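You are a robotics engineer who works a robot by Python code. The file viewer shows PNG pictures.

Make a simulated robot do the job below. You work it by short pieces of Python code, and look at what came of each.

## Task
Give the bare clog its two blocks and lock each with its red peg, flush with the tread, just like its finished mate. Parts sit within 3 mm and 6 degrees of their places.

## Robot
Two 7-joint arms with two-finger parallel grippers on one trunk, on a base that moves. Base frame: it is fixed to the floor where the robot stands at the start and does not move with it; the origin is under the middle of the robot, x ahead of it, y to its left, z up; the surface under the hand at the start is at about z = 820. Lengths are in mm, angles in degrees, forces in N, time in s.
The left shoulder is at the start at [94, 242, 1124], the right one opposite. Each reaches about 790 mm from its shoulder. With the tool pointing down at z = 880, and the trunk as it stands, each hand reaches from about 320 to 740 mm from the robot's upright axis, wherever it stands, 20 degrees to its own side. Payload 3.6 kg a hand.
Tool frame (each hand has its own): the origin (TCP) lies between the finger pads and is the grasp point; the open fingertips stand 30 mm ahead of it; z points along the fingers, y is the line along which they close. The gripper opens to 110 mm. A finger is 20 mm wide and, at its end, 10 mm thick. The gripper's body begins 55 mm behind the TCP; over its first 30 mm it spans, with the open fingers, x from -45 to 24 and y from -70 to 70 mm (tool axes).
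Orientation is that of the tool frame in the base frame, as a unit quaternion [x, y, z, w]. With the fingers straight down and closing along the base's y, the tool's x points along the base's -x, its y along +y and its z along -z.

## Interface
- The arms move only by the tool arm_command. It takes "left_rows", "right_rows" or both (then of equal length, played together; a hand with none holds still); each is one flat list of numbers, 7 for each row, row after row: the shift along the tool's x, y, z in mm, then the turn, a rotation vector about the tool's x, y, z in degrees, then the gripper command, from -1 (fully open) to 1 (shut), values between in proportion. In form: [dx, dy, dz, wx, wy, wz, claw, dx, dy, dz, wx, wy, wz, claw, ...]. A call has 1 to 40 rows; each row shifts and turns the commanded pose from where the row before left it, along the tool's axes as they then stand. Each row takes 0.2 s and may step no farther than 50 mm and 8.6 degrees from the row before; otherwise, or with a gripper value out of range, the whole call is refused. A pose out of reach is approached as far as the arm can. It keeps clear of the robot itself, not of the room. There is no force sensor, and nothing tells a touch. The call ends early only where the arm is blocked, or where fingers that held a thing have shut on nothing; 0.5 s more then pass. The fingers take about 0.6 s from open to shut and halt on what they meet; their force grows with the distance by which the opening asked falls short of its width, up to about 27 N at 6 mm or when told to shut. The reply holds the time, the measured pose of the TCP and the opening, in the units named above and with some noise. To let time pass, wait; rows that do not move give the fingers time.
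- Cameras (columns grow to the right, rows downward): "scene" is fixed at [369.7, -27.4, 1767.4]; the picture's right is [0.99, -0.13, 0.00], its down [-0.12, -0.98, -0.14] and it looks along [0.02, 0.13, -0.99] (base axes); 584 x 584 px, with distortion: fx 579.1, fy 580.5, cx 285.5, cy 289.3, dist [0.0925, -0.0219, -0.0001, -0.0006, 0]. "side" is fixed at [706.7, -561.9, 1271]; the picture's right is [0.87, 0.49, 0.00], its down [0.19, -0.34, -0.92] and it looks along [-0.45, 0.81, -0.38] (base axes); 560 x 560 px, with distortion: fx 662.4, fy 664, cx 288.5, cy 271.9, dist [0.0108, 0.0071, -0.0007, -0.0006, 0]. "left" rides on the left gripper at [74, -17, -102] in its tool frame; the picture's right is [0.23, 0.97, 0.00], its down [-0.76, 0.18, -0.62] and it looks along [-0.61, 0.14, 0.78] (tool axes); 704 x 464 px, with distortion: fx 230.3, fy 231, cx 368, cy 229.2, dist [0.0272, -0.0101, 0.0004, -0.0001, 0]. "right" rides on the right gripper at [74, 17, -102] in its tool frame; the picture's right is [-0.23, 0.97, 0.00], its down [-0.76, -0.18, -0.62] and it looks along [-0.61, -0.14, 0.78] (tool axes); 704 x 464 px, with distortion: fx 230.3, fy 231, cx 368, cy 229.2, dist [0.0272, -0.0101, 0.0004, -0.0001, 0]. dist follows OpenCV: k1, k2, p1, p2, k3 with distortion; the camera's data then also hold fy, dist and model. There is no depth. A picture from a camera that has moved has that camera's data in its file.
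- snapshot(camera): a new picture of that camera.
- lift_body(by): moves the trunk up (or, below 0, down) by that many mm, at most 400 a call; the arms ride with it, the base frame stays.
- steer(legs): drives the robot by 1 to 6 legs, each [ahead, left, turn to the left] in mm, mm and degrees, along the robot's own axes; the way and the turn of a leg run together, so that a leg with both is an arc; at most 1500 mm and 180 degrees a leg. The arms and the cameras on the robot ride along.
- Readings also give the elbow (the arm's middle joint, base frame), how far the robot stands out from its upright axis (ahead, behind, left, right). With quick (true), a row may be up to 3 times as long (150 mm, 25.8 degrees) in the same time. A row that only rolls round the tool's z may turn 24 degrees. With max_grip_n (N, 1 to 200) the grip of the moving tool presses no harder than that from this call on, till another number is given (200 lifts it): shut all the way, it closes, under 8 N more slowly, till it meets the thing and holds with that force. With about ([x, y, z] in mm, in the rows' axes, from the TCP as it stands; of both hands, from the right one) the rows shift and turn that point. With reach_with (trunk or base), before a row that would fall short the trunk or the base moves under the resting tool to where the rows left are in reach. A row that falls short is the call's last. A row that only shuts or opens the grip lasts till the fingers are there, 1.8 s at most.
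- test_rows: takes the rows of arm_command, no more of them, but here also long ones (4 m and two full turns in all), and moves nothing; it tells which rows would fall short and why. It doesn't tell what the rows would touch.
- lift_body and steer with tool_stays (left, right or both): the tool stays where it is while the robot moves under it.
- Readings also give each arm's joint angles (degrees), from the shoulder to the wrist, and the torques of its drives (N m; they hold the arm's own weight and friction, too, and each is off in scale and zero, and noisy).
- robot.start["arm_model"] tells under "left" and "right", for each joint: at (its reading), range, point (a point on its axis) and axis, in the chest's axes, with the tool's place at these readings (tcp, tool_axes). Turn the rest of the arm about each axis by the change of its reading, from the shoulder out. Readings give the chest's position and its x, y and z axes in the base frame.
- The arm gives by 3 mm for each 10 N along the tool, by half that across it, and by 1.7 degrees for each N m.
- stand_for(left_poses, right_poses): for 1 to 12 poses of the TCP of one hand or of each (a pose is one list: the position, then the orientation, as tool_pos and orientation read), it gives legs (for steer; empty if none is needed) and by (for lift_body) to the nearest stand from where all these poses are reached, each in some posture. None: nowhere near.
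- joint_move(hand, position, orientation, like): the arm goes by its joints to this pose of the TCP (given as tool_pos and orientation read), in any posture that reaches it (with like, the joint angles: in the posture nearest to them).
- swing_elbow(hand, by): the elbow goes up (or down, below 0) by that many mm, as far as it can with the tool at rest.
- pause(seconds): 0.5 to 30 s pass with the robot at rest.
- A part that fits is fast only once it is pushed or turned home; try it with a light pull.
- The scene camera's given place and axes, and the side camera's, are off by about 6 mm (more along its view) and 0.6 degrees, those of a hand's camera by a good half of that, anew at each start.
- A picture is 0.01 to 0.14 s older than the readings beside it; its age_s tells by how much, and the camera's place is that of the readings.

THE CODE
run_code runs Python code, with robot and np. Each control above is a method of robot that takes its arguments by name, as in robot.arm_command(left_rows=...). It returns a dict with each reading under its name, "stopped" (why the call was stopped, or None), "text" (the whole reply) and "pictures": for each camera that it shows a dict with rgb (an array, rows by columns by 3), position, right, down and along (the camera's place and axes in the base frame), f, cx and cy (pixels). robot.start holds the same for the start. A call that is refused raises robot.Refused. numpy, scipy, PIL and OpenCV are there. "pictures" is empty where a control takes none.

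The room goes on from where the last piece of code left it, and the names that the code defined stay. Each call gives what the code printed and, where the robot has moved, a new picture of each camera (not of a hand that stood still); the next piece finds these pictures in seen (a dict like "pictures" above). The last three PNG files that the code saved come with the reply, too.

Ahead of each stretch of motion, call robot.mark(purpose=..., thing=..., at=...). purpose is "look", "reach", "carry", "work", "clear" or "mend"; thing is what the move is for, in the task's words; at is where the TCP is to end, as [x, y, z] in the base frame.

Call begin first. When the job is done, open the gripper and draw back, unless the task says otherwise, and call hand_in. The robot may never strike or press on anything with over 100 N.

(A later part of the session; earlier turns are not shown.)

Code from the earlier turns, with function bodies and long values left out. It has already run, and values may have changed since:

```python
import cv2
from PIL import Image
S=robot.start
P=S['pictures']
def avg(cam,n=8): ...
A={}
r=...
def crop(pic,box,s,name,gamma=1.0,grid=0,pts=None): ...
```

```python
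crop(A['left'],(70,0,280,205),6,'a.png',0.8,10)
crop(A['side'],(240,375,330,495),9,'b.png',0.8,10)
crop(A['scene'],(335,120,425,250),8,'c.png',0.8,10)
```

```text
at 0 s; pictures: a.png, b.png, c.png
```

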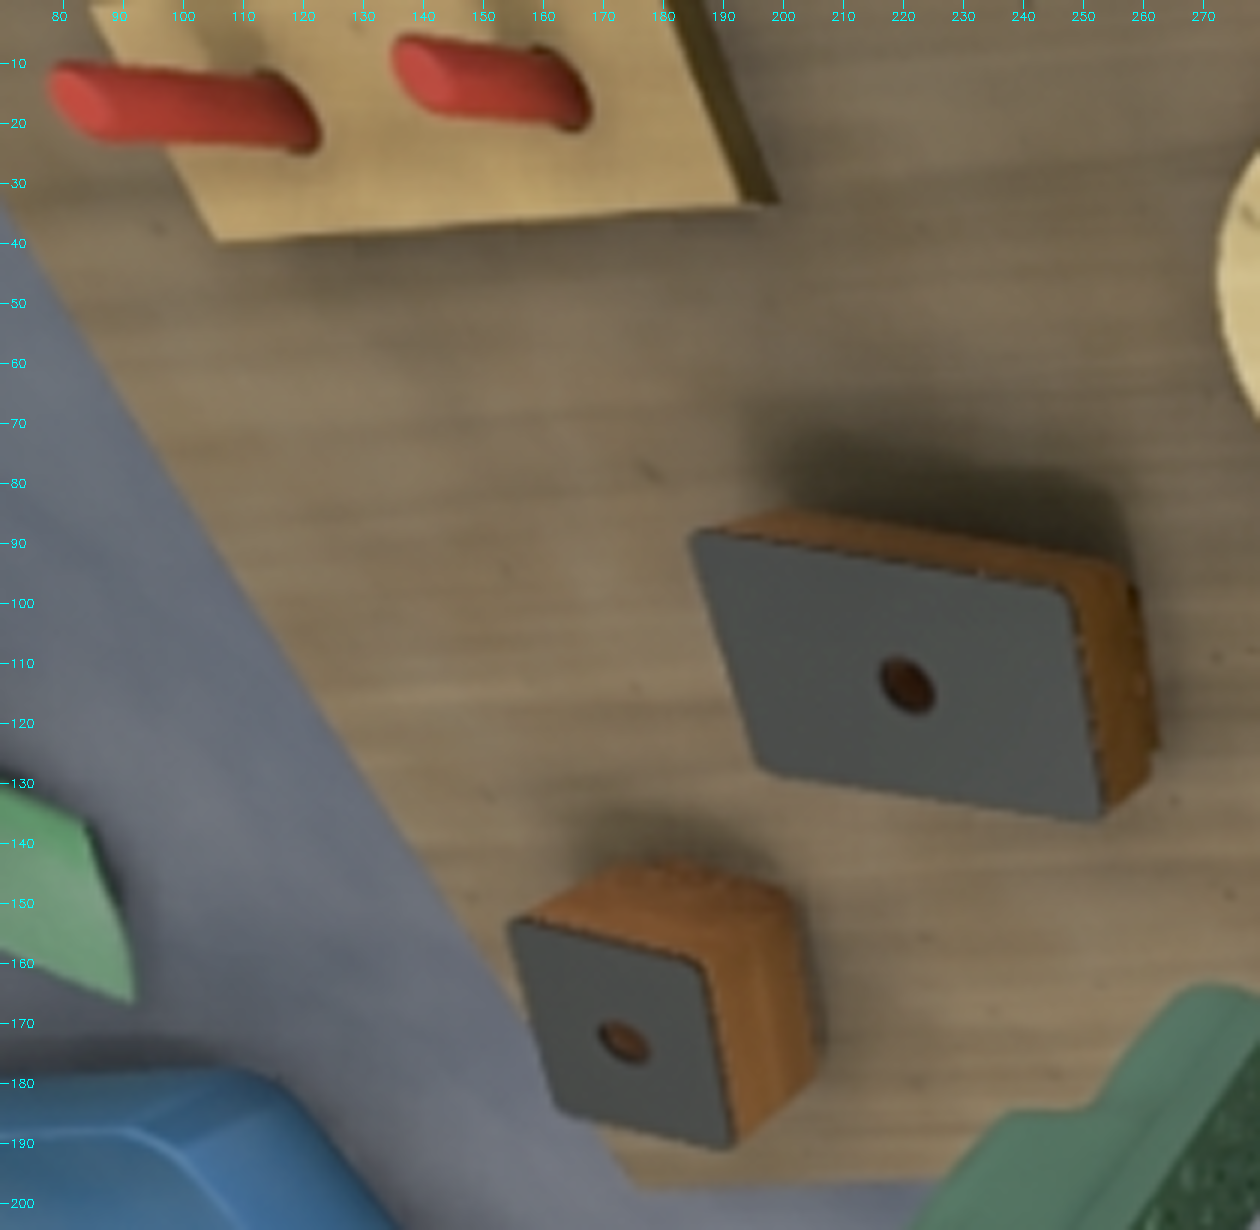

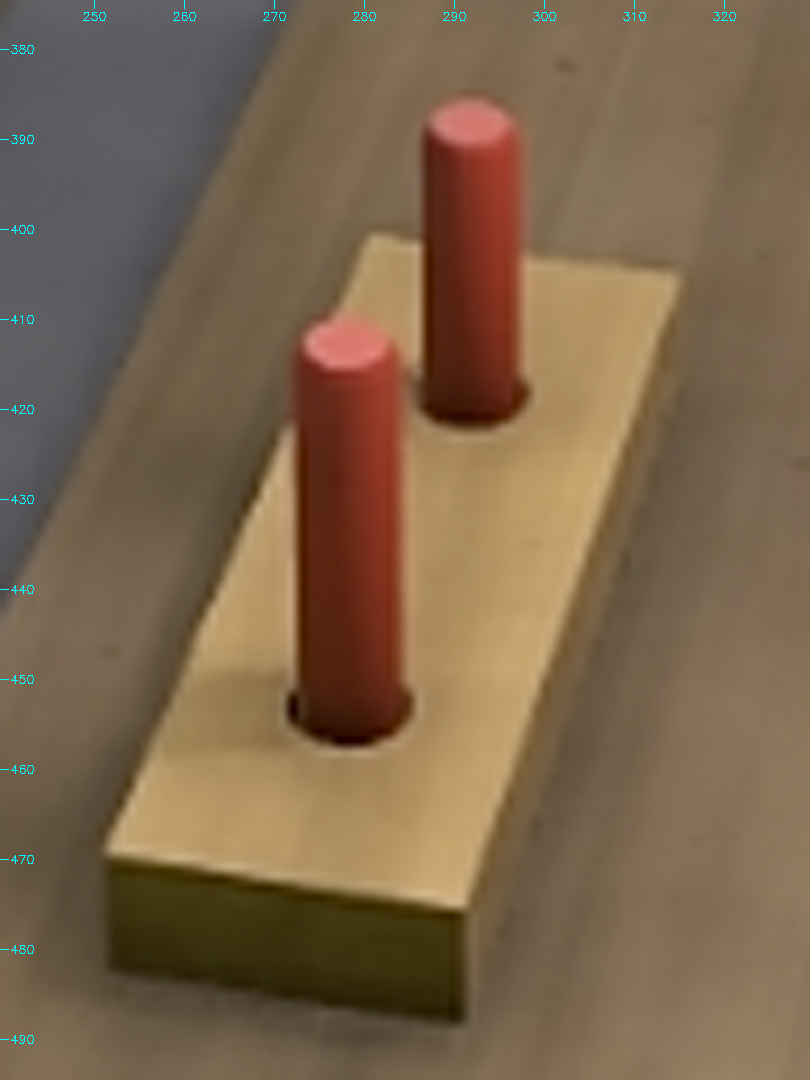

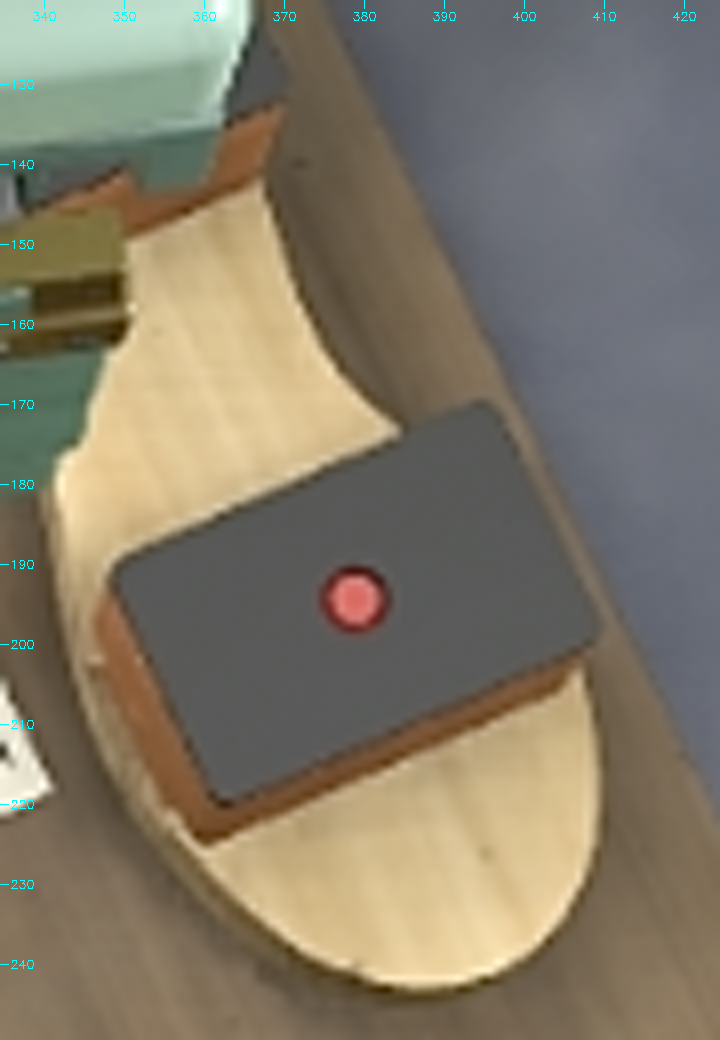

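```python
from scipy.spatial.transform import Rotation as Rot
from scipy.optimize import least_squares
def cp(box,s,d): return {k:np.array([box[0]+(v[0]+.5)/s-.5,box[1]+(v[1]+.5)/s-.5]) for k,v in d.items()}
OBS={} # picture name -> (cam, pic, obs)
OBS['scene0']=('scene',A['scene'],{**cp((225,135),8,dict(GH=(282,337),GF=(515,847),LA=(586,156),LB=(676,118),LC=(934,671),LD=(844,713),H1=(106,331),H2=(401,206),H3=(167,436),H4=(449,315),F1=(293,849),F2=(684,672),F3=(338,1003),F4=(749,820))),
 **cp((280,275),6,dict(FB=(527,244),HB=(1022,514),P1=(201,561),P2=(304,783),R1=(83,490),R2=(219,427),R3=(410,850))),**cp((335,120),8,dict(MF=(355,599)))})
OBS['left0']=('left',A['left'],{**cp((265,0),6,dict(GF=(389,330),GH=(902,295),MF=(455,1045),MH=(888,1039),LD=(441,682),LC=(451,761),LA=(922,652),LB=(917,737),F3=(267,52),F1=(433,68),F4=(343,567),F2=(481,558),H3=(859,113),H1=(985,88),H4=(846,473),H2=(953,472))),
 **cp((70,0),6,dict(FB=(907,685),HB=(623,1043),P1=(424,73),P2=(82,101),R3=(217,241),R2=(742,204)))})
OBS['side0']=('side',A['side'],{**cp((350,355),7,dict(FB=(346,236),HB=(932,717))),**cp((315,260),6,dict(MF=(1023,356),MH=(1008,96),LA=(648,298),LB=(733,303),LC=(720,563),LD=(624,555),F1=(114,377),F2=(495,415),H1=(222,180),H2=(485,204))),
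 **cp((240,375),9,dict(P1=(470,122),P2=(346,345),R1=(370,234),R2=(683,271),R3=(468,908),R4=(104,853)))})
OBS['right0']=('right',A['right'],cp((370,0),4,dict(GF=(818,247),GH=(1191,51),MF=(894,635),MH=(1263,500),FB=(444,624),HB=(269,869),P1=(284,441),P2=(146,530),LD=(802,429),LC=(805,475),LA=(1172,252),LB=(1168,303),R1=(317,331),R2=(346,425),R3=(91,573),R4=(51,493),F1=(886,91),F2=(885,345))))
CAMS=['scene','side','left','right']
COR={c:np.zeros(6) for c in CAMS}
def campose(cam,pic,cor=None):
    cor=COR[cam] if cor is None else cor
    R=np.array([pic['right'],pic['down'],pic['along']]).T
    U,_,Vt=np.linalg.svd(R);R=U@Vt
    return pic['position']+R@cor[:3], R@Rot.from_rotvec(np.radians(cor[3:])).as_matrix()
def proj(cam,pic,X,cor=None):
    t,R=campose(cam,pic,cor); Y=(np.atleast_2d(X)-t)@R
    x=Y[:,0]/Y[:,2];y=Y[:,1]/Y[:,2];k1,k2,p1,p2,k3=pic['dist'];r2=x*x+y*y
    d=1+k1*r2+k2*r2*r2
    xd=x*d+2*p1*x*y+p2*(r2+2*x*x);yd=y*d+p1*(r2+2*y*y)+2*p2*x*y
    return np.stack([pic['f']*xd+pic['cx'],pic['fy']*yd+pic['cy']],1)
def ray(cam,pic,uv,cor=None):
    t,R=campose(cam,pic,cor)
    K=np.array([[pic['f'],0,pic['cx']],[0,pic['fy'],pic['cy']],[0,0,1]])
    n=cv2.undistortPointsIter(np.array(uv,float).reshape(-1,1,2),K,np.array(pic['dist'],float),None,None,(3,100,1e-9)).reshape(-1,2)
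    d=np.c_[n,np.ones(len(n))]@R.T
    return t,d/np.linalg.norm(d,axis=1)[:,None]
def onz(cam,pic,uv,z,cor=None):
    t,d=ray(cam,pic,uv,cor); return t+d*((z-t[2])/d[:,2])[:,None]
def tri(name):
    M=np.zeros((3,3));b=np.zeros(3);n=0
    for cam,pic,o in OBS.values():
        if name in o:
            t,d=ray(cam,pic,o[name]);d=d[0];Q=np.eye(3)-np.outer(d,d);M+=Q;b+=Q@t;n+=1
    return np.linalg.solve(M,b) if n>1 else None
LEVEL=[['LA','LB','LC','LD'],['H1','H2','H3','H4','F1','F2','F3','F4'],['GF','GH'],['R1','R2','R3','R4']]
def BA(verbose=True):
    global PT,PC
    names=sorted({k for _,_,o in OBS.values() for k in o}); names=[n for n in names if tri(n) is not None]
    hp=[k for k,v in OBS.items() if v[0] in('left','right')]
    x0=np.r_[np.concatenate([COR[c] for c in CAMS]),np.zeros(6*len(hp)),np.concatenate([tri(n) for n in names])]
    def un(x):
        return {c:x[6*i:6*i+6] for i,c in enumerate(CAMS)},{k:x[24+6*i:30+6*i] for i,k in enumerate(hp)},dict(zip(names,x[24+6*len(hp):].reshape(-1,3)))
    def f(x,rep=False):
        C,H,X=un(x);r=[]
        for k,(cam,pic,o) in OBS.items():
            ns=[n for n in o if n in X]
            e=proj(cam,pic,np.array([X[n] for n in ns]),C[cam]+H.get(k,0))-np.array([o[n] for n in ns])
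            if rep: print(k,'rms',np.sqrt((e**2).mean()).round(2),{n:v.round(1).tolist() for n,v in zip(ns,e) if np.abs(v).max()>0.6})
            r.append(e.ravel()/0.3)
        for c in CAMS:
            r.append(C[c]/(np.array([4,4,7,.4,.4,.4]) if c in('scene','side') else np.array([2.2,2.2,3,.25,.25,.25])))
        for k in hp: r.append(H[k]/np.array([.4,.4,.4,.08,.08,.08]))
        for g in LEVEL:
            z=np.array([X[n][2] for n in g if n in X]); r.append((z-z.mean())/0.15)
        return np.concatenate(r)
    s=least_squares(f,x0,loss='soft_l1',f_scale=2)
    C,PC,PT=un(s.x);COR.update(C)
    cov=np.linalg.inv(s.jac.T@s.jac);sd=un(np.sqrt(np.diag(cov)))
    if verbose:
        f(s.x,True)
        for c in CAMS:print(c,C[c].round(2),sd[0][c].round(2))
        for n in names:print(n,PT[n].round(1),sd[2][n].round(1))
BA()
```

```text
scene0 rms 0.17 {}
left0 rms 0.15 {}
side0 rms 0.14 {}
right0 rms 0.17 {'R2': [0.1, 0.6]}
scene [ 3.59  1.63 -7.02  0.02 -0.03  0.48] [3.19 2.94 3.66 0.19 0.21 0.16]
side [ 2.11  0.88  1.32 -0.39 -0.46  0.  ] [2.44 2.6  4.26 0.11 0.16 0.17]
left [-1.11 -0.25  0.45  0.05  0.15 -0.19] [2.03 1.73 2.07 0.19 0.16 0.16]
right [ 1.04 -1.54 -2.57 -0.03 -0.23  0.14] [1.8  1.74 2.1  0.17 0.17 0.15]
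F1 [359.5 180.3 848.1] [2.1 2.1 3.3]
F2 [443.3 205.3 848.1] [2.2 2.2 3.3]
F3 [364.9 147.2 848.1] [2.1 2.  3.3]
F4 [452.8 172.7 848.1] [2.2 2.1 3.3]
FB [509.   34.6 871.2] [2.2 1.8 3.1]
GF [404.7 176.2 839.2] [2.1 2.1 3.3]
GH [371.2 289.7 839.2] [2.2 2.6 3.3]
H1 [335.7 292.9 848.1] [2.2 2.6 3.3]
H2 [399.6 311.6 848.1] [2.2 2.7 3.3]
H3 [345.3 268.9 848.1] [2.2 2.5 3.3]
H4 [405.7 286.9 848.1] [2.2 2.6 3.3]
HB [620.4 -50.2 881.5] [2.5 1.9 3.1]
LA [440.4 324.1 826.1] [2.3 2.8 3.4]
LB [460.2 330.7 826.2] [2.4 2.8 3.4]
LC [497.5 204.4 826.1] [2.3 2.2 3.4]
LD [477.6 198.1 826.1] [2.3 2.2 3.4]
MF [554.  219.8 884.2] [2.4 2.3 3.1]
MH [520.5 333.2 894.4] [2.4 2.8 3.1]
P1 [413.7 -34.3 880. ] [2.  1.8 3.1]
P2 [430.8 -92.3 889.9] [2.  1.9 3. ]
R1 [386.5 -12.  842.5] [2.  1.8 3.2]
R2 [ 4.247e+02 -1.000e-01  8.425e+02] [2.1 1.8 3.2]
R3 [ 458.7 -115.8  842.5] [2.1 2.  3.2]
R4 [ 420.4 -127.3  842.5] [2.1 2.  3.2]
at 0 s; pictures: none, as the robot has not moved
```

```python
from scipy.ndimage import map_coordinates, gaussian_filter
np.set_printoptions(suppress=True,linewidth=150)
def edgepts(cam,pic,a,b,n=20,w=2.0,cor=None,ch=None,sign=0):
    im=pic.get('fl',pic['rgb'].astype(float))
    T=np.linspace(0,1,n)[:,None];X=a+(b-a)*T
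    uv=proj(cam,pic,X,cor);tg=proj(cam,pic,X+(b-a)*1e-3,cor)-uv;tg/=np.linalg.norm(tg,axis=1)[:,None]
    return edge_uv(im,uv,tg,w,ch,sign)
def edge_uv(im,uv,tg,w=2.0,ch=None,sign=0):
    nr=np.c_[-tg[:,1],tg[:,0]];s=np.arange(-w-1,w+1.01,0.1);out=[]
    from scipy.ndimage import gaussian_filter1d
    for p,m,t in zip(uv,nr,tg):
        pr=0
        for o in(-1,-.5,0,.5,1):
            q=p+o*t+s[:,None]*m
            pr=pr+np.stack([map_coordinates(im[...,c],[q[:,1],q[:,0]],order=1,mode='nearest') for c in range(3)],1)/5
        g=gaussian_filter1d(pr,6,axis=0,order=1,mode='nearest')
        g=np.linalg.norm(g,axis=1) if ch is None else (g@np.array(ch)*sign if sign else np.abs(g@np.array(ch)))
        g[:10]=0;g[-10:]=0;i=g.argmax()
        if 10<i<len(s)-11 and 1<p[0]<im.shape[1]-2 and 1<p[1]<im.shape[0]-2: out.append(p+s[i]*m)
    return np.array(out).reshape(-1,2)
def ax(th): 
    t=np.radians(th);return np.array([np.cos(t),np.sin(t),0]),np.array([-np.sin(t),np.cos(t),0])
def lineoff(cam,pic,c,th,off,l0,l1,z,cor=None,w=2.0,n=30,**k):
    u,v=ax(th);c=np.array([c[0],c[1],z])
    e=edgepts(cam,pic,c+off*v+l0*u,c+off*v+l1*u,n,w,cor,**k)
    if len(e)<5:return (np.nan,)*4
    X=onz(cam,pic,e,z,cor)-c;a=X@u;b=X@v
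    m=np.ones(len(a),bool)
    for _ in range(3):
        p=np.polyfit(a[m],b[m],1);r=b-np.polyval(p,a);m=np.abs(r)<max(2.2*r[m].std(),0.05)
    return round(p[1],2),round(th+np.degrees(np.arctan(p[0])),2),round(r[m].std(),2),int(m.sum())
def cc(k): return COR[OBS[k][0]]+PC.get(k,0)
for k in ['scene0','left0','right0']:
    cam,pic,_=OBS[k]
    print(k)
    for nm,hw,L in(('GF',16.8,38),('GH',12.8,27)):
        print(' ',nm,[lineoff(cam,pic,PT[nm],16.4,s*hw,-L,L,848.1,cc(k)) for s in(1,-1)])
for nm,th,a,b in(('FB',96,40,26),('HB',-4,30,22),('MF',16.4,40,26),('MH',16.4,30,22)):
    print(nm)
    for k in ['scene0','left0','side0']:
        cam,pic,_=OBS[k];z=PT[nm][2]
        print(' ',k,[tuple(map(float,lineoff(cam,pic,PT[nm],th,s*b,-a+6,a-6,z,cc(k)))) for s in(1,-1)],[tuple(map(float,lineoff(cam,pic,PT[nm],th+90,s*a,-b+6,b-6,z,cc(k)))) for s in(1,-1)])
crop(A['side'],(358,420,422,456),20,'a.png',0.5,5)
crop(A['side'],(435,490,525,540),15,'b.png',0.5,5)
```

```text
scene0
  GF [(np.float64(17.22), np.float64(16.28), np.float64(0.18), 30), (np.float64(-17.11), np.float64(16.26), np.float64(0.17), 30)]
  GH [(np.float64(13.48), np.float64(16.23), np.float64(0.18), 30), (np.float64(-12.65), np.float64(16.39), np.float64(0.23), 25)]
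left0
  GF [(np.float64(17.12), np.float64(16.47), np.float64(0.27), 30), (np.float64(-17.26), np.float64(15.91), np.float64(0.19), 30)]
  GH [(np.float64(13.41), np.float64(16.0), np.float64(0.28), 30), (np.float64(-12.79), np.float64(16.07), np.float64(0.32), 30)]
right0
  GF [(np.float64(16.61), np.float64(16.32), np.float64(0.24), 30), (np.float64(-17.52), np.float64(16.39), np.float64(0.36), 27)]
  GH [(np.float64(12.59), np.float64(16.29), np.float64(0.06), 19), (np.float64(-12.59), np.float64(14.02), np.float64(0.25), 19)]
FB
  scene0 [(26.69, 95.29, 0.16, 30.0), (-27.4, 95.57, 0.13, 25.0)] [(41.53, 186.3, 0.13, 25.0), (-42.46, 184.95, 0.15, 26.0)]
  left0 [(26.45, 95.37, 0.15, 27.0), (-27.0, 95.18, 0.14, 29.0)] [(42.3, 185.44, 0.1, 30.0), (-41.47, 185.0, 0.12, 28.0)]
  side0 [(27.09, 95.23, 0.08, 25.0), (-27.95, 95.42, 0.15, 15.0)] [(42.41, 185.12, 0.13, 29.0), (-41.93, 185.3, 0.22, 30.0)]
HB
  scene0 [(23.72, -3.22, 0.25, 30.0), (-22.84, -5.11, 0.36, 29.0)] [(29.93, 84.12, 0.5, 30.0), (-30.52, 87.77, 0.19, 30.0)]
  left0 [(nan, nan, nan, nan), (-22.85, -3.49, 0.09, 28.0)] [(32.46, 87.51, 0.1, 29.0), (-29.67, 87.15, 0.11, 30.0)]
  side0 [(22.77, -3.41, 0.11, 30.0), (-23.31, -3.5, 0.07, 30.0)] [(30.08, 86.44, 0.03, 27.0), (-29.88, 83.96, 0.35, 25.0)]
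MF
  scene0 [(27.35, 16.56, 0.16, 28.0), (-26.34, 15.81, 0.2, 23.0)] [(43.01, 106.42, 0.0, 16.0), (-42.28, 106.25, 0.12, 30.0)]
  left0 [(28.8, 15.45, 0.34, 23.0), (-27.01, 16.47, 0.16, 29.0)] [(41.85, 107.45, 0.16, 11.0), (-42.18, 107.01, 0.28, 30.0)]
  side0 [(27.2, 16.37, 0.36, 30.0), (-27.43, 16.32, 0.28, 30.0)] [(nan, nan, nan, nan), (-42.14, 106.81, 0.07, 24.0)]
MH
  scene0 [(23.47, 17.07, 2.04, 17.0), (-22.97, 17.72, 0.93, 21.0)] [(30.96, 111.35, 1.79, 25.0), (-30.97, 101.87, 0.9, 19.0)]
  left0 [(23.08, 16.39, 0.21, 30.0), (-23.33, 17.84, 0.35, 14.0)] [(31.11, 106.19, 0.12, 30.0), (-30.7, 107.27, 0.19, 30.0)]
  side0 [(25.73, 20.54, 2.04, 10.0), (-23.78, 16.1, 0.15, 9.0)] [(30.54, 107.13, 0.06, 30.0), (-30.73, 106.24, 0.06, 29.0)]
at 0 s; pictures: a.png, b.png
```

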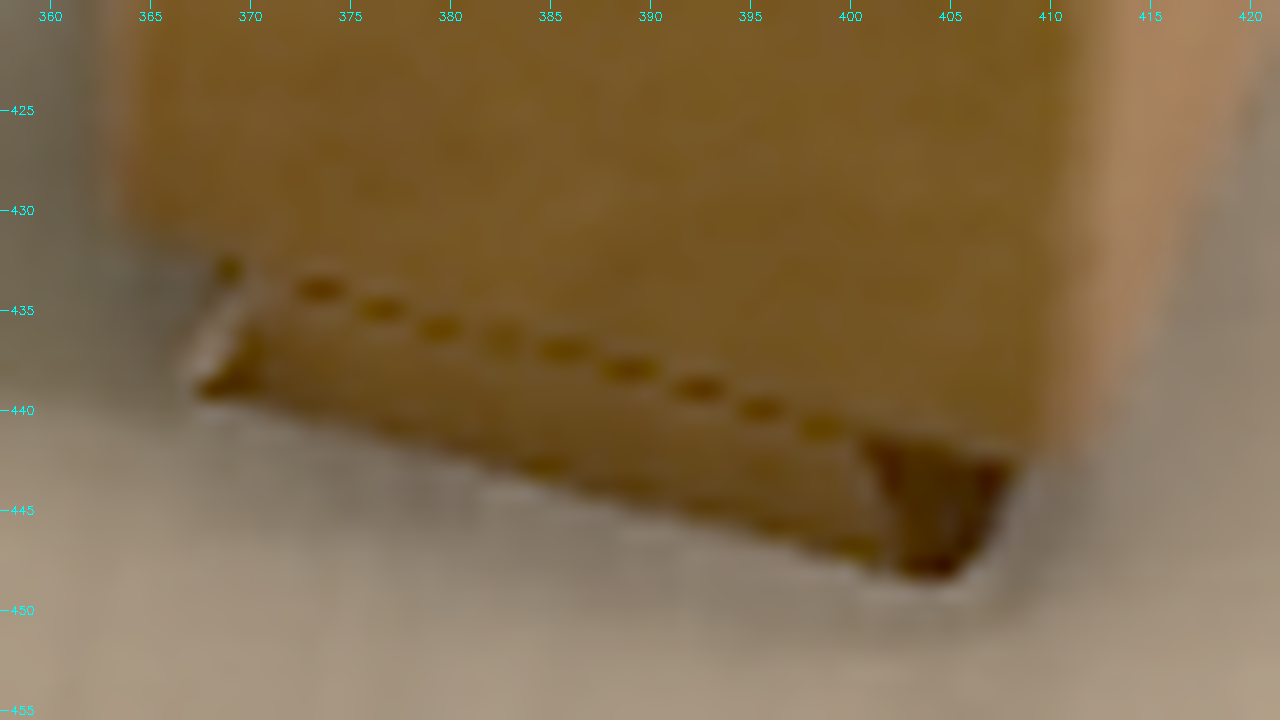

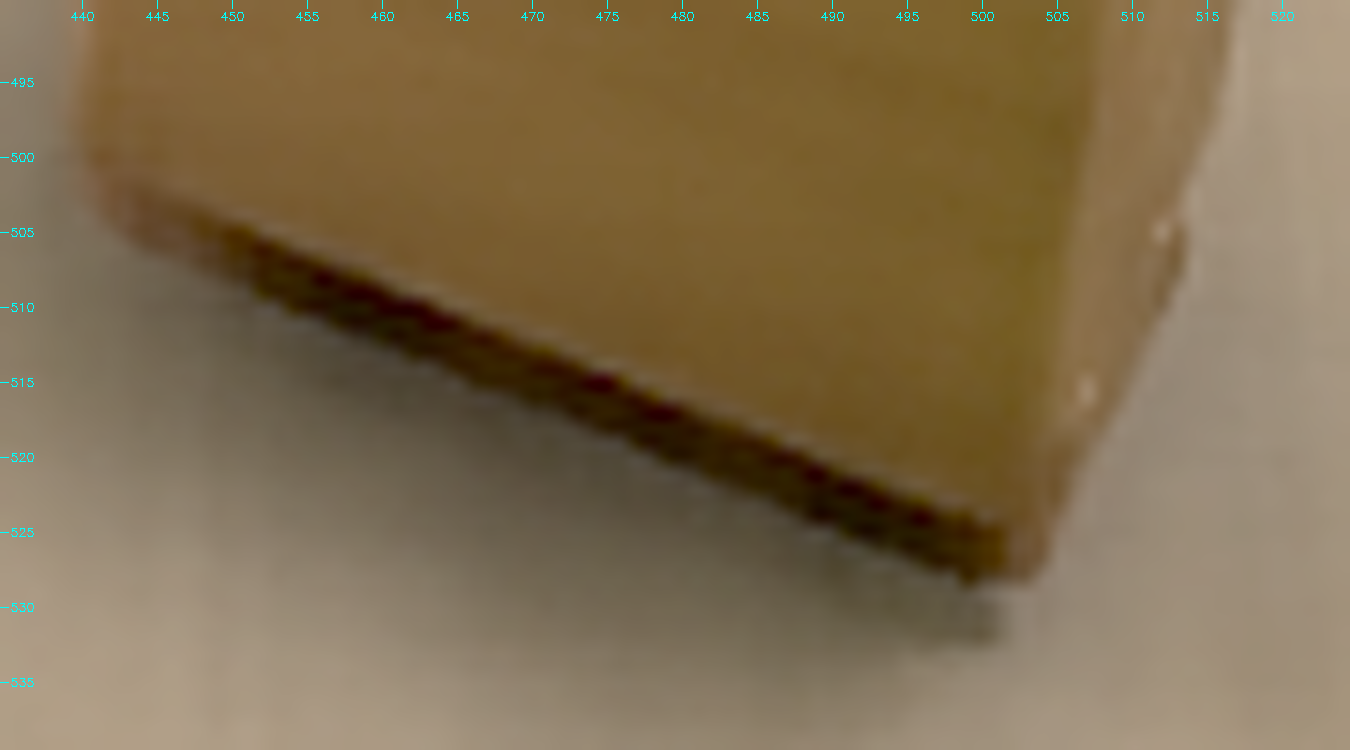

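```python
def onplane(cam,pic,uv,p0,n,cor=None):
    t,d=ray(cam,pic,uv,cor); return t+d*(((p0-t)@n)/(d@n))[:,None]
u,v=ax(95.3)
d=cp((358,420),20,dict(neckL=(256,292),neckR=(855,440),botL=(205,395),botL2=(250,405),botR=(880,565),botR2=(960,578),bodyL=(130,240),bodyR=(1020,462),dash=(515,355)))
for k,p in d.items():
    X=onplane('side',A['side'],p,PT['FB']-42*u,u)[0];print(k,round((X-PT['FB'])@v,1),X[2].round(1))
def Rdown(h):  # h = heading of tool x in the base
    u,v=ax(h);return np.array([u,-v,[0,0,-1.]]).T
def quat(h): return Rot.from_matrix(Rdown(h)).as_quat().tolist()
def mkrows(p0,R0,poses,claws):
    rows=[];p,R=np.array(p0,float),R0
    for (q,Q),c in zip(poses,claws):
        rows+=list(R.T@(q-p))+list(np.degrees(Rot.from_matrix(R.T@Q).as_rotvec()))+[c];p,R=np.array(q,float),Q
    return [float(x) for x in rows]
ug,vg=ax(16.3)
def P3(p,z):return np.array([p[0],p[1],z],float)
pl=np.array(S['left_tool_pos']);Rl=Rot.from_quat(S['left_orientation']).as_matrix()
pr=np.array(S['right_tool_pos']);Rr=Rot.from_quat(S['right_orientation']).as_matrix()
way=[(P3(PT['FB'],960),95.3),(P3(PT['FB'],873),95.3),(P3(PT['FB'],930),95.3),(P3(PT['GF']-95*ug,930),16.3),(P3(PT['GF']-95*ug,886),16.3),(P3(PT['GF'],886),16.3),(P3(PT['GF'],960),16.3),(P3(PT['HB'],960),-3.4),(P3(PT['HB'],878),-3.4),(P3(PT['HB'],960),-3.4),(P3(PT['GH']-72*ug,960),16.3),(P3(PT['GH']-72*ug,891),16.3),(P3(PT['GH'],891),16.3),(P3(PT['GH'],960),16.3),(P3(PT['P2'],960),16.3),(P3(PT['P2'],900),16.3)]
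print(robot.test_rows(left_rows=mkrows(pl,Rl,[(p,Rdown(h)) for p,h in way],[-1]*len(way)))['text'])
for h in (180,196,240,106):
  way=[(P3(PT['P1'],960),h),(P3(PT['P1'],890),h),(P3(PT['P1'],970),h),(P3(PT['GF'],970),h),(P3(PT['GF'],914),h),(P3(PT['GF'],970),h),(P3(PT['P2'],970),h),(P3(PT['P2'],900),h),(P3(PT['P2'],990),h),(P3(PT['GH'],990),h),(P3(PT['GH'],924),h)]
  print(h,robot.test_rows(right_rows=mkrows(pr,Rr,[(p,Rdown(h)) for p,h in way],[-1]*len(way)))['text'])
```

```text
neckL 17.5 834.1
neckR -15.3 834.6
botL 20.0 826.6
botL2 17.5 826.8
botR -17.1 827.2
botR2 -21.4 827.7
bodyL 24.6 835.3
bodyR -24.0 835.9
dash 3.2 834.4
left hand would fall short: row 4, 11, 12, 15, 16 (row 4: joint 4 at its end (1 is at the shoulder); short by 6.0 mm and 1.0 degrees; another posture of the arm reaches the last pose; with reach_with the robot looks for a place from which the rows are in reach)
180 right hand would fall short: row 4, 5, 6, 10, 11 (row 4: the arm would meet the other arm; short by 31.0 mm and 0.0 degrees; no clear posture reaches the last pose from here; it does with the base 0.0 mm ahead and 100.0 to the left; it does with the tool turned by [30.0, 0.0, 0.0] degrees about the base axes; with reach_with the robot looks for a place from which the rows are in reach)
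196 right hand would fall short: row 4, 5, 6, 10, 11 (row 4: the arm would meet the other arm; short by 31.0 mm and 0.0 degrees; no clear posture reaches the last pose from here; it does with the base 0.0 mm ahead and 100.0 to the left; with reach_with the robot looks for a place from which the rows are in reach)
240 right hand would fall short: row 1, 3, 4, 5, 6, 7, 8, 9, 10, 11 (row 1: joint 7 at its end (1 is at the shoulder); short by 13.0 mm and 4.0 degrees; no clear posture reaches the last pose from here; it does with the base 0.0 mm ahead and 100.0 to the left; it does with the tool turned by [29.0, 8.0, 0.0] degrees about the base axes; with reach_with the robot looks for a place from which the rows are in reach)
106 right hand would fall short: row 4, 5, 6, 10, 11 (row 4: the arm would meet the other arm; short by 36.0 mm and 0.0 degrees; no clear posture reaches the last pose from here; it does with the base 0.0 mm ahead and 100.0 to the left; with reach_with the robot looks for a place from which the rows are in reach)
at 0 s; pictures: scene, side
```

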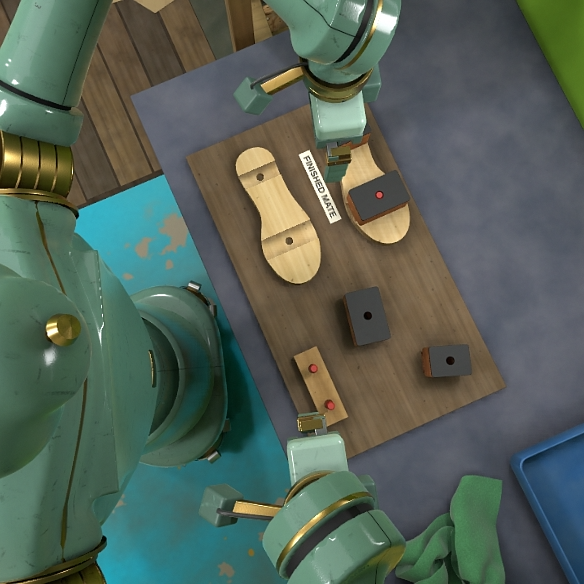

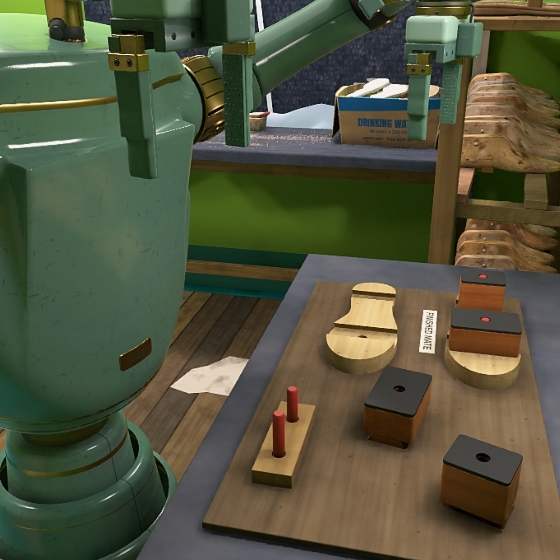

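```python
way=[(P3(PT['FB'],873),95.3),(P3(PT['GF']-95*ug,920),16.3),(P3(PT['GF'],886),16.3),(P3(PT['HB'],960),-3.4),(P3(PT['HB'],878),-3.4),(P3(PT['GH']-72*ug,950),16.3),(P3(PT['GH']-72*ug,891),16.3),(P3(PT['GH'],891),16.3),(P3(PT['P2'],960),16.3),(P3(PT['P2'],900),16.3)]
r=robot.stand_for(left_poses=[list(map(float,p))+quat(h) for p,h in way]);print(r['text'])
print(onz('scene',A['scene'],[[131,96],[200,255],[285,445]],820).round())
print(onz('right',A['right'],[[145,225],[265,140],[470,0]],820).round())
print(onz('right',A['right'],[[135,18],[255,148],[165,15],[0,8],[330,0],[0,200]],0).round())
print(onz('scene',A['scene'],[[226,380],[180,465],[110,583],[270,583]],0).round())
crop(A['right'],(0,0,480,300),2.5,'a.png',0.8)
```

```text
legs: [[75.0, -300.0, 0.0]]
by: 0.0
[[ 171.  465.  820.]
 [ 255.  176.  820.]
 [ 355. -148.  820.]]
[[ 526. -749.  820.]
 [ 405. -356.  820.]
 [ 297.   25.  820.]]
[[   14. -1034.     0.]
 [  602.  -839.     0.]
 [   36.  -908.     0.]
 [ -184. -1574.     0.]
 [  148.  -243.     0.]
 [  521. -2615.     0.]]
[[ 188.  -39.    0.]
 [  26. -263.    0.]
 [-199. -549.    0.]
 [ 247. -615.    0.]]
at 0 s; pictures: scene, side, a.png
```

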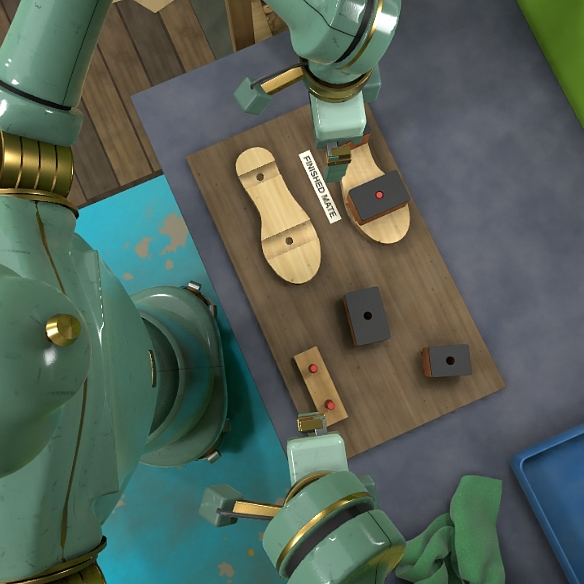

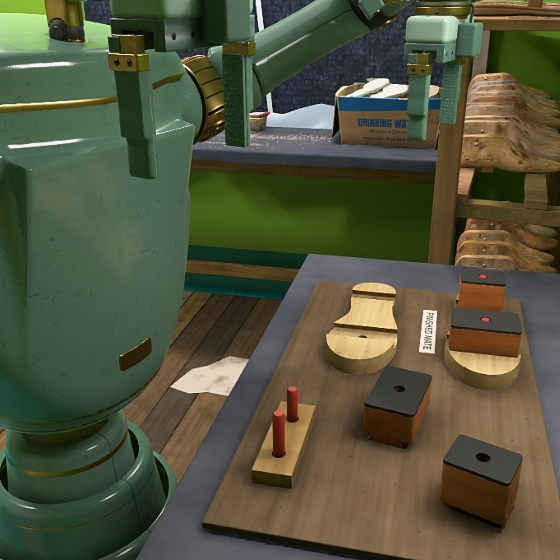

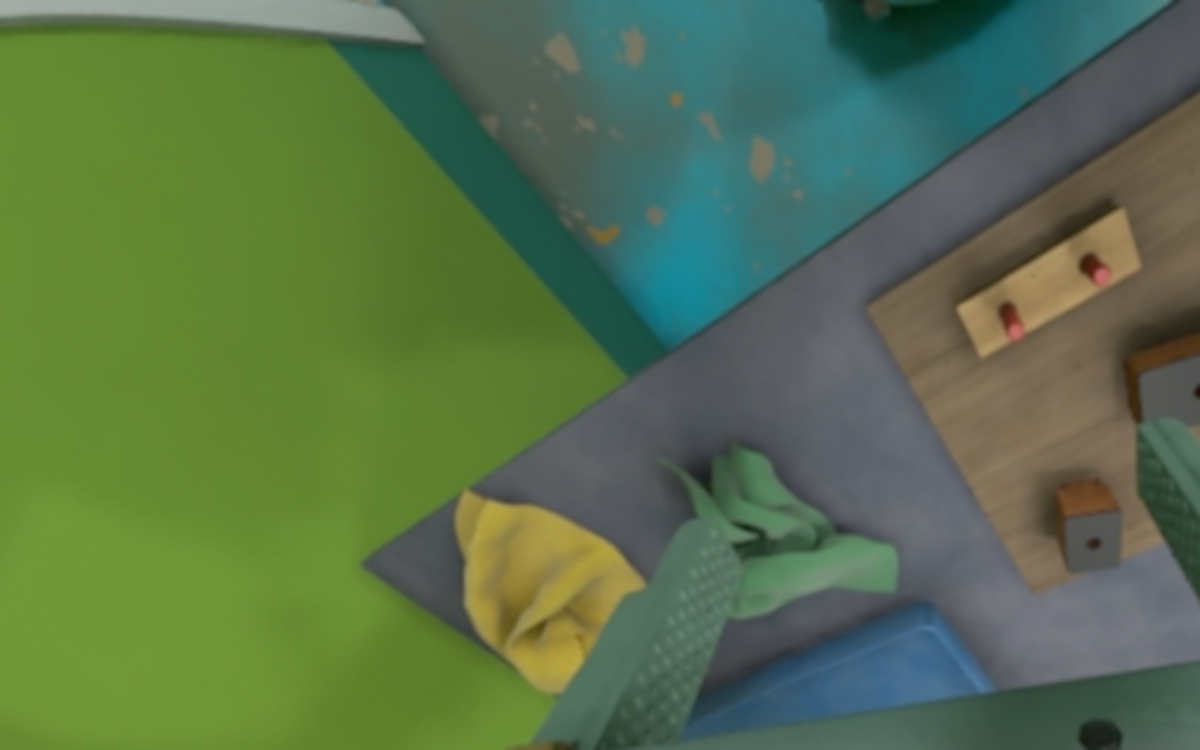

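```python
robot.mark(purpose="reach",thing="front block",at=[428,43,1142])
r=robot.steer(legs=[[-25,-200,0]])
print(r['text']); LAST=r
```

```text
t: 2.1
left_tool_pos: [429.8, 35.0, 1140.9]
left_orientation: [0.003, 1.0, 0.0, 0.0]
left_finger_gap: 110.0
left_joint angles: [140.4, 49.1, -101.2, 104.1, 163.8, -127.0, 100.6]
left_joint torques: [8.63, -3.02, 5.98, -3.36, -0.07, 0.05, 0.11]
left_elbow: [250.4, 254.9, 1260.8]
right_tool_pos: [358.0, -353.5, 1177.8]
right_orientation: [0.003, 1.0, 0.0, -0.001]
right_finger_gap: 110.1
right_joint angles: [143.8, 37.9, -92.2, 109.9, -94.3, 125.0, -148.8]
right_joint torques: [13.94, -1.3, 4.6, -2.08, 0.08, -0.04, -0.04]
right_elbow: [262.7, -616.4, 1297.8]
trunk travel left (down, up): [-241.0, 522.0]
robot x, y, heading: [-26.2, -204.4, -0.4]
stands out: [509.0, 291.0, 529.0, 472.0]
chest position: [49.2, -205.2, 1126.9]
chest axes: [[0.9785, -0.0054, -0.2063], [0.0056, 1.0, 0.0005], [0.2063, -0.0016, 0.9785]]
at 2 s; pictures: scene, right, left, side
```

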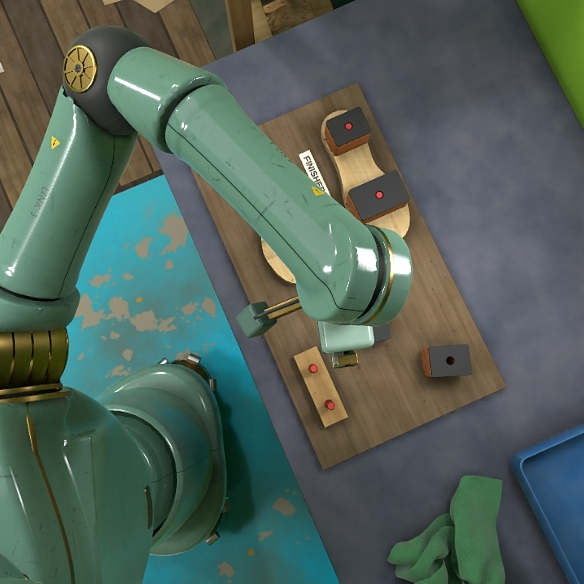

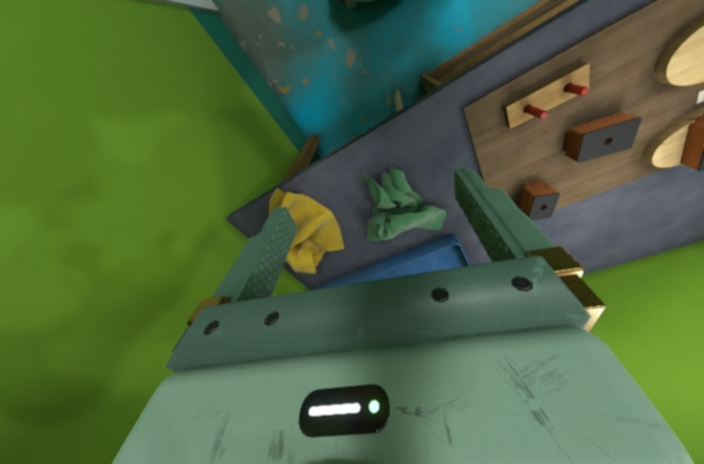

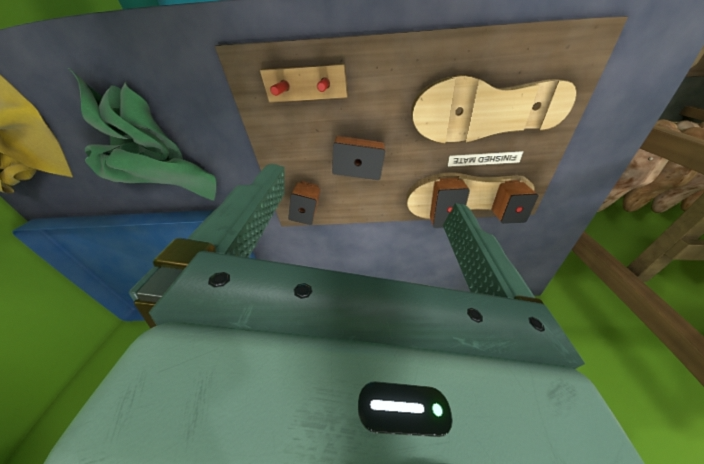

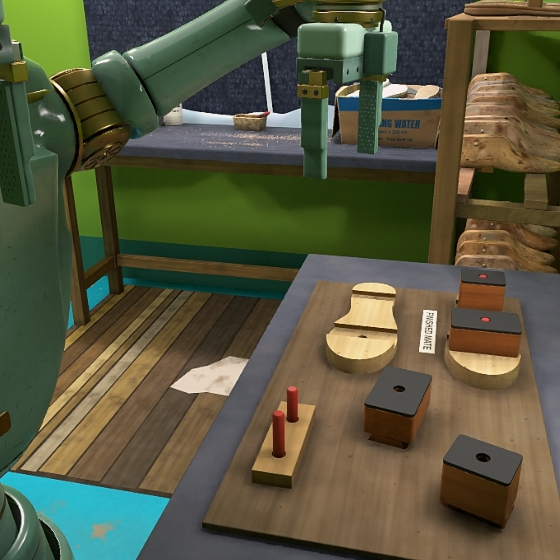

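```python
for i in range(3):
    r=robot.snapshot(camera='left');print({k:v for k,v in r.items() if k!='pictures'},r['pictures']['left']['position'])
print(seen['left']['position'],LAST['pictures']['left']['position'])
L1,_=avg('left');SC1,_=avg('scene')
names=list(PT)
uv=proj('left',L1,np.array([PT[n] for n in names]))
crop(L1,(250,50,420,235),7,'a.png',0.8,10,uv)
crop(L1,(400,60,590,235),7,'b.png',1,10,uv)
pl=np.array(LAST['left_tool_pos']);Rl=Rot.from_quat(LAST['left_orientation']).as_matrix()
way=[(P3(PT['FB'],960),95.3),(P3(PT['FB'],873),95.3),(P3(PT['FB'],930),95.3),(P3(PT['GF']-95*ug,930),16.3),(P3(PT['GF']-95*ug,886),16.3),(P3(PT['GF'],886),16.3),(P3(PT['GF'],960),16.3),(P3(PT['HB'],960),-3.4),(P3(PT['HB'],878),-3.4),(P3(PT['HB'],960),-3.4),(P3(PT['GH']-72*ug,960),16.3),(P3(PT['GH']-72*ug,891),16.3),(P3(PT['GH'],891),16.3),(P3(PT['GH'],960),16.3),(P3(PT['P2'],960),16.3),(P3(PT['P2'],900),16.3)]
print(robot.test_rows(left_rows=mkrows(pl,Rl,[(p,Rdown(h)) for p,h in way],[-1]*len(way)))['text'])
```

```text
{'stopped': None, 'text': 'taken', 'taken': ''} [ 355.    19.9 1244.2]
{'stopped': None, 'text': 'taken', 'taken': ''} [ 355.    19.9 1244.2]
{'stopped': None, 'text': 'taken', 'taken': ''} [ 355.    19.9 1244.2]
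Traceback (most recent call last):
  File "code10", line 4, in <module>
    print(seen['left']['position'],LAST['pictures']['left']['position'])
                                   ~~~~~~~~~~~~~~~~^^^^^^^^
KeyError: 'left'
at 2 s; pictures: none, as the robot has not moved
```

```python
print(seen['left']['position'])
L1,_=avg('left');SC1,_=avg('scene')
names=list(PT)
uv=proj('left',L1,np.array([PT[n] for n in names]))
crop(L1,(250,50,420,235),7,'a.png',0.8,10,uv)
crop(L1,(400,60,590,235),7,'b.png',1,10,uv)
pl=np.array(LAST['left_tool_pos']);Rl=Rot.from_quat(LAST['left_orientation']).as_matrix()
way=[(P3(PT['FB'],960),95.3),(P3(PT['FB'],873),95.3),(P3(PT['FB'],930),95.3),(P3(PT['GF']-95*ug,930),16.3),(P3(PT['GF']-95*ug,886),16.3),(P3(PT['GF'],886),16.3),(P3(PT['GF'],960),16.3),(P3(PT['HB'],960),-3.4),(P3(PT['HB'],878),-3.4),(P3(PT['HB'],960),-3.4),(P3(PT['GH']-72*ug,960),16.3),(P3(PT['GH']-72*ug,891),16.3),(P3(PT['GH'],891),16.3),(P3(PT['GH'],960),16.3),(P3(PT['P2'],960),16.3),(P3(PT['P2'],900),16.3)]
print(robot.test_rows(left_rows=mkrows(pl,Rl,[(p,Rdown(h)) for p,h in way],[-1]*len(way)))['text'])
```

```text
[ 355.    19.9 1244.2]
every row is in reach
at 2 s; pictures: scene, side, a.png, b.png
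```

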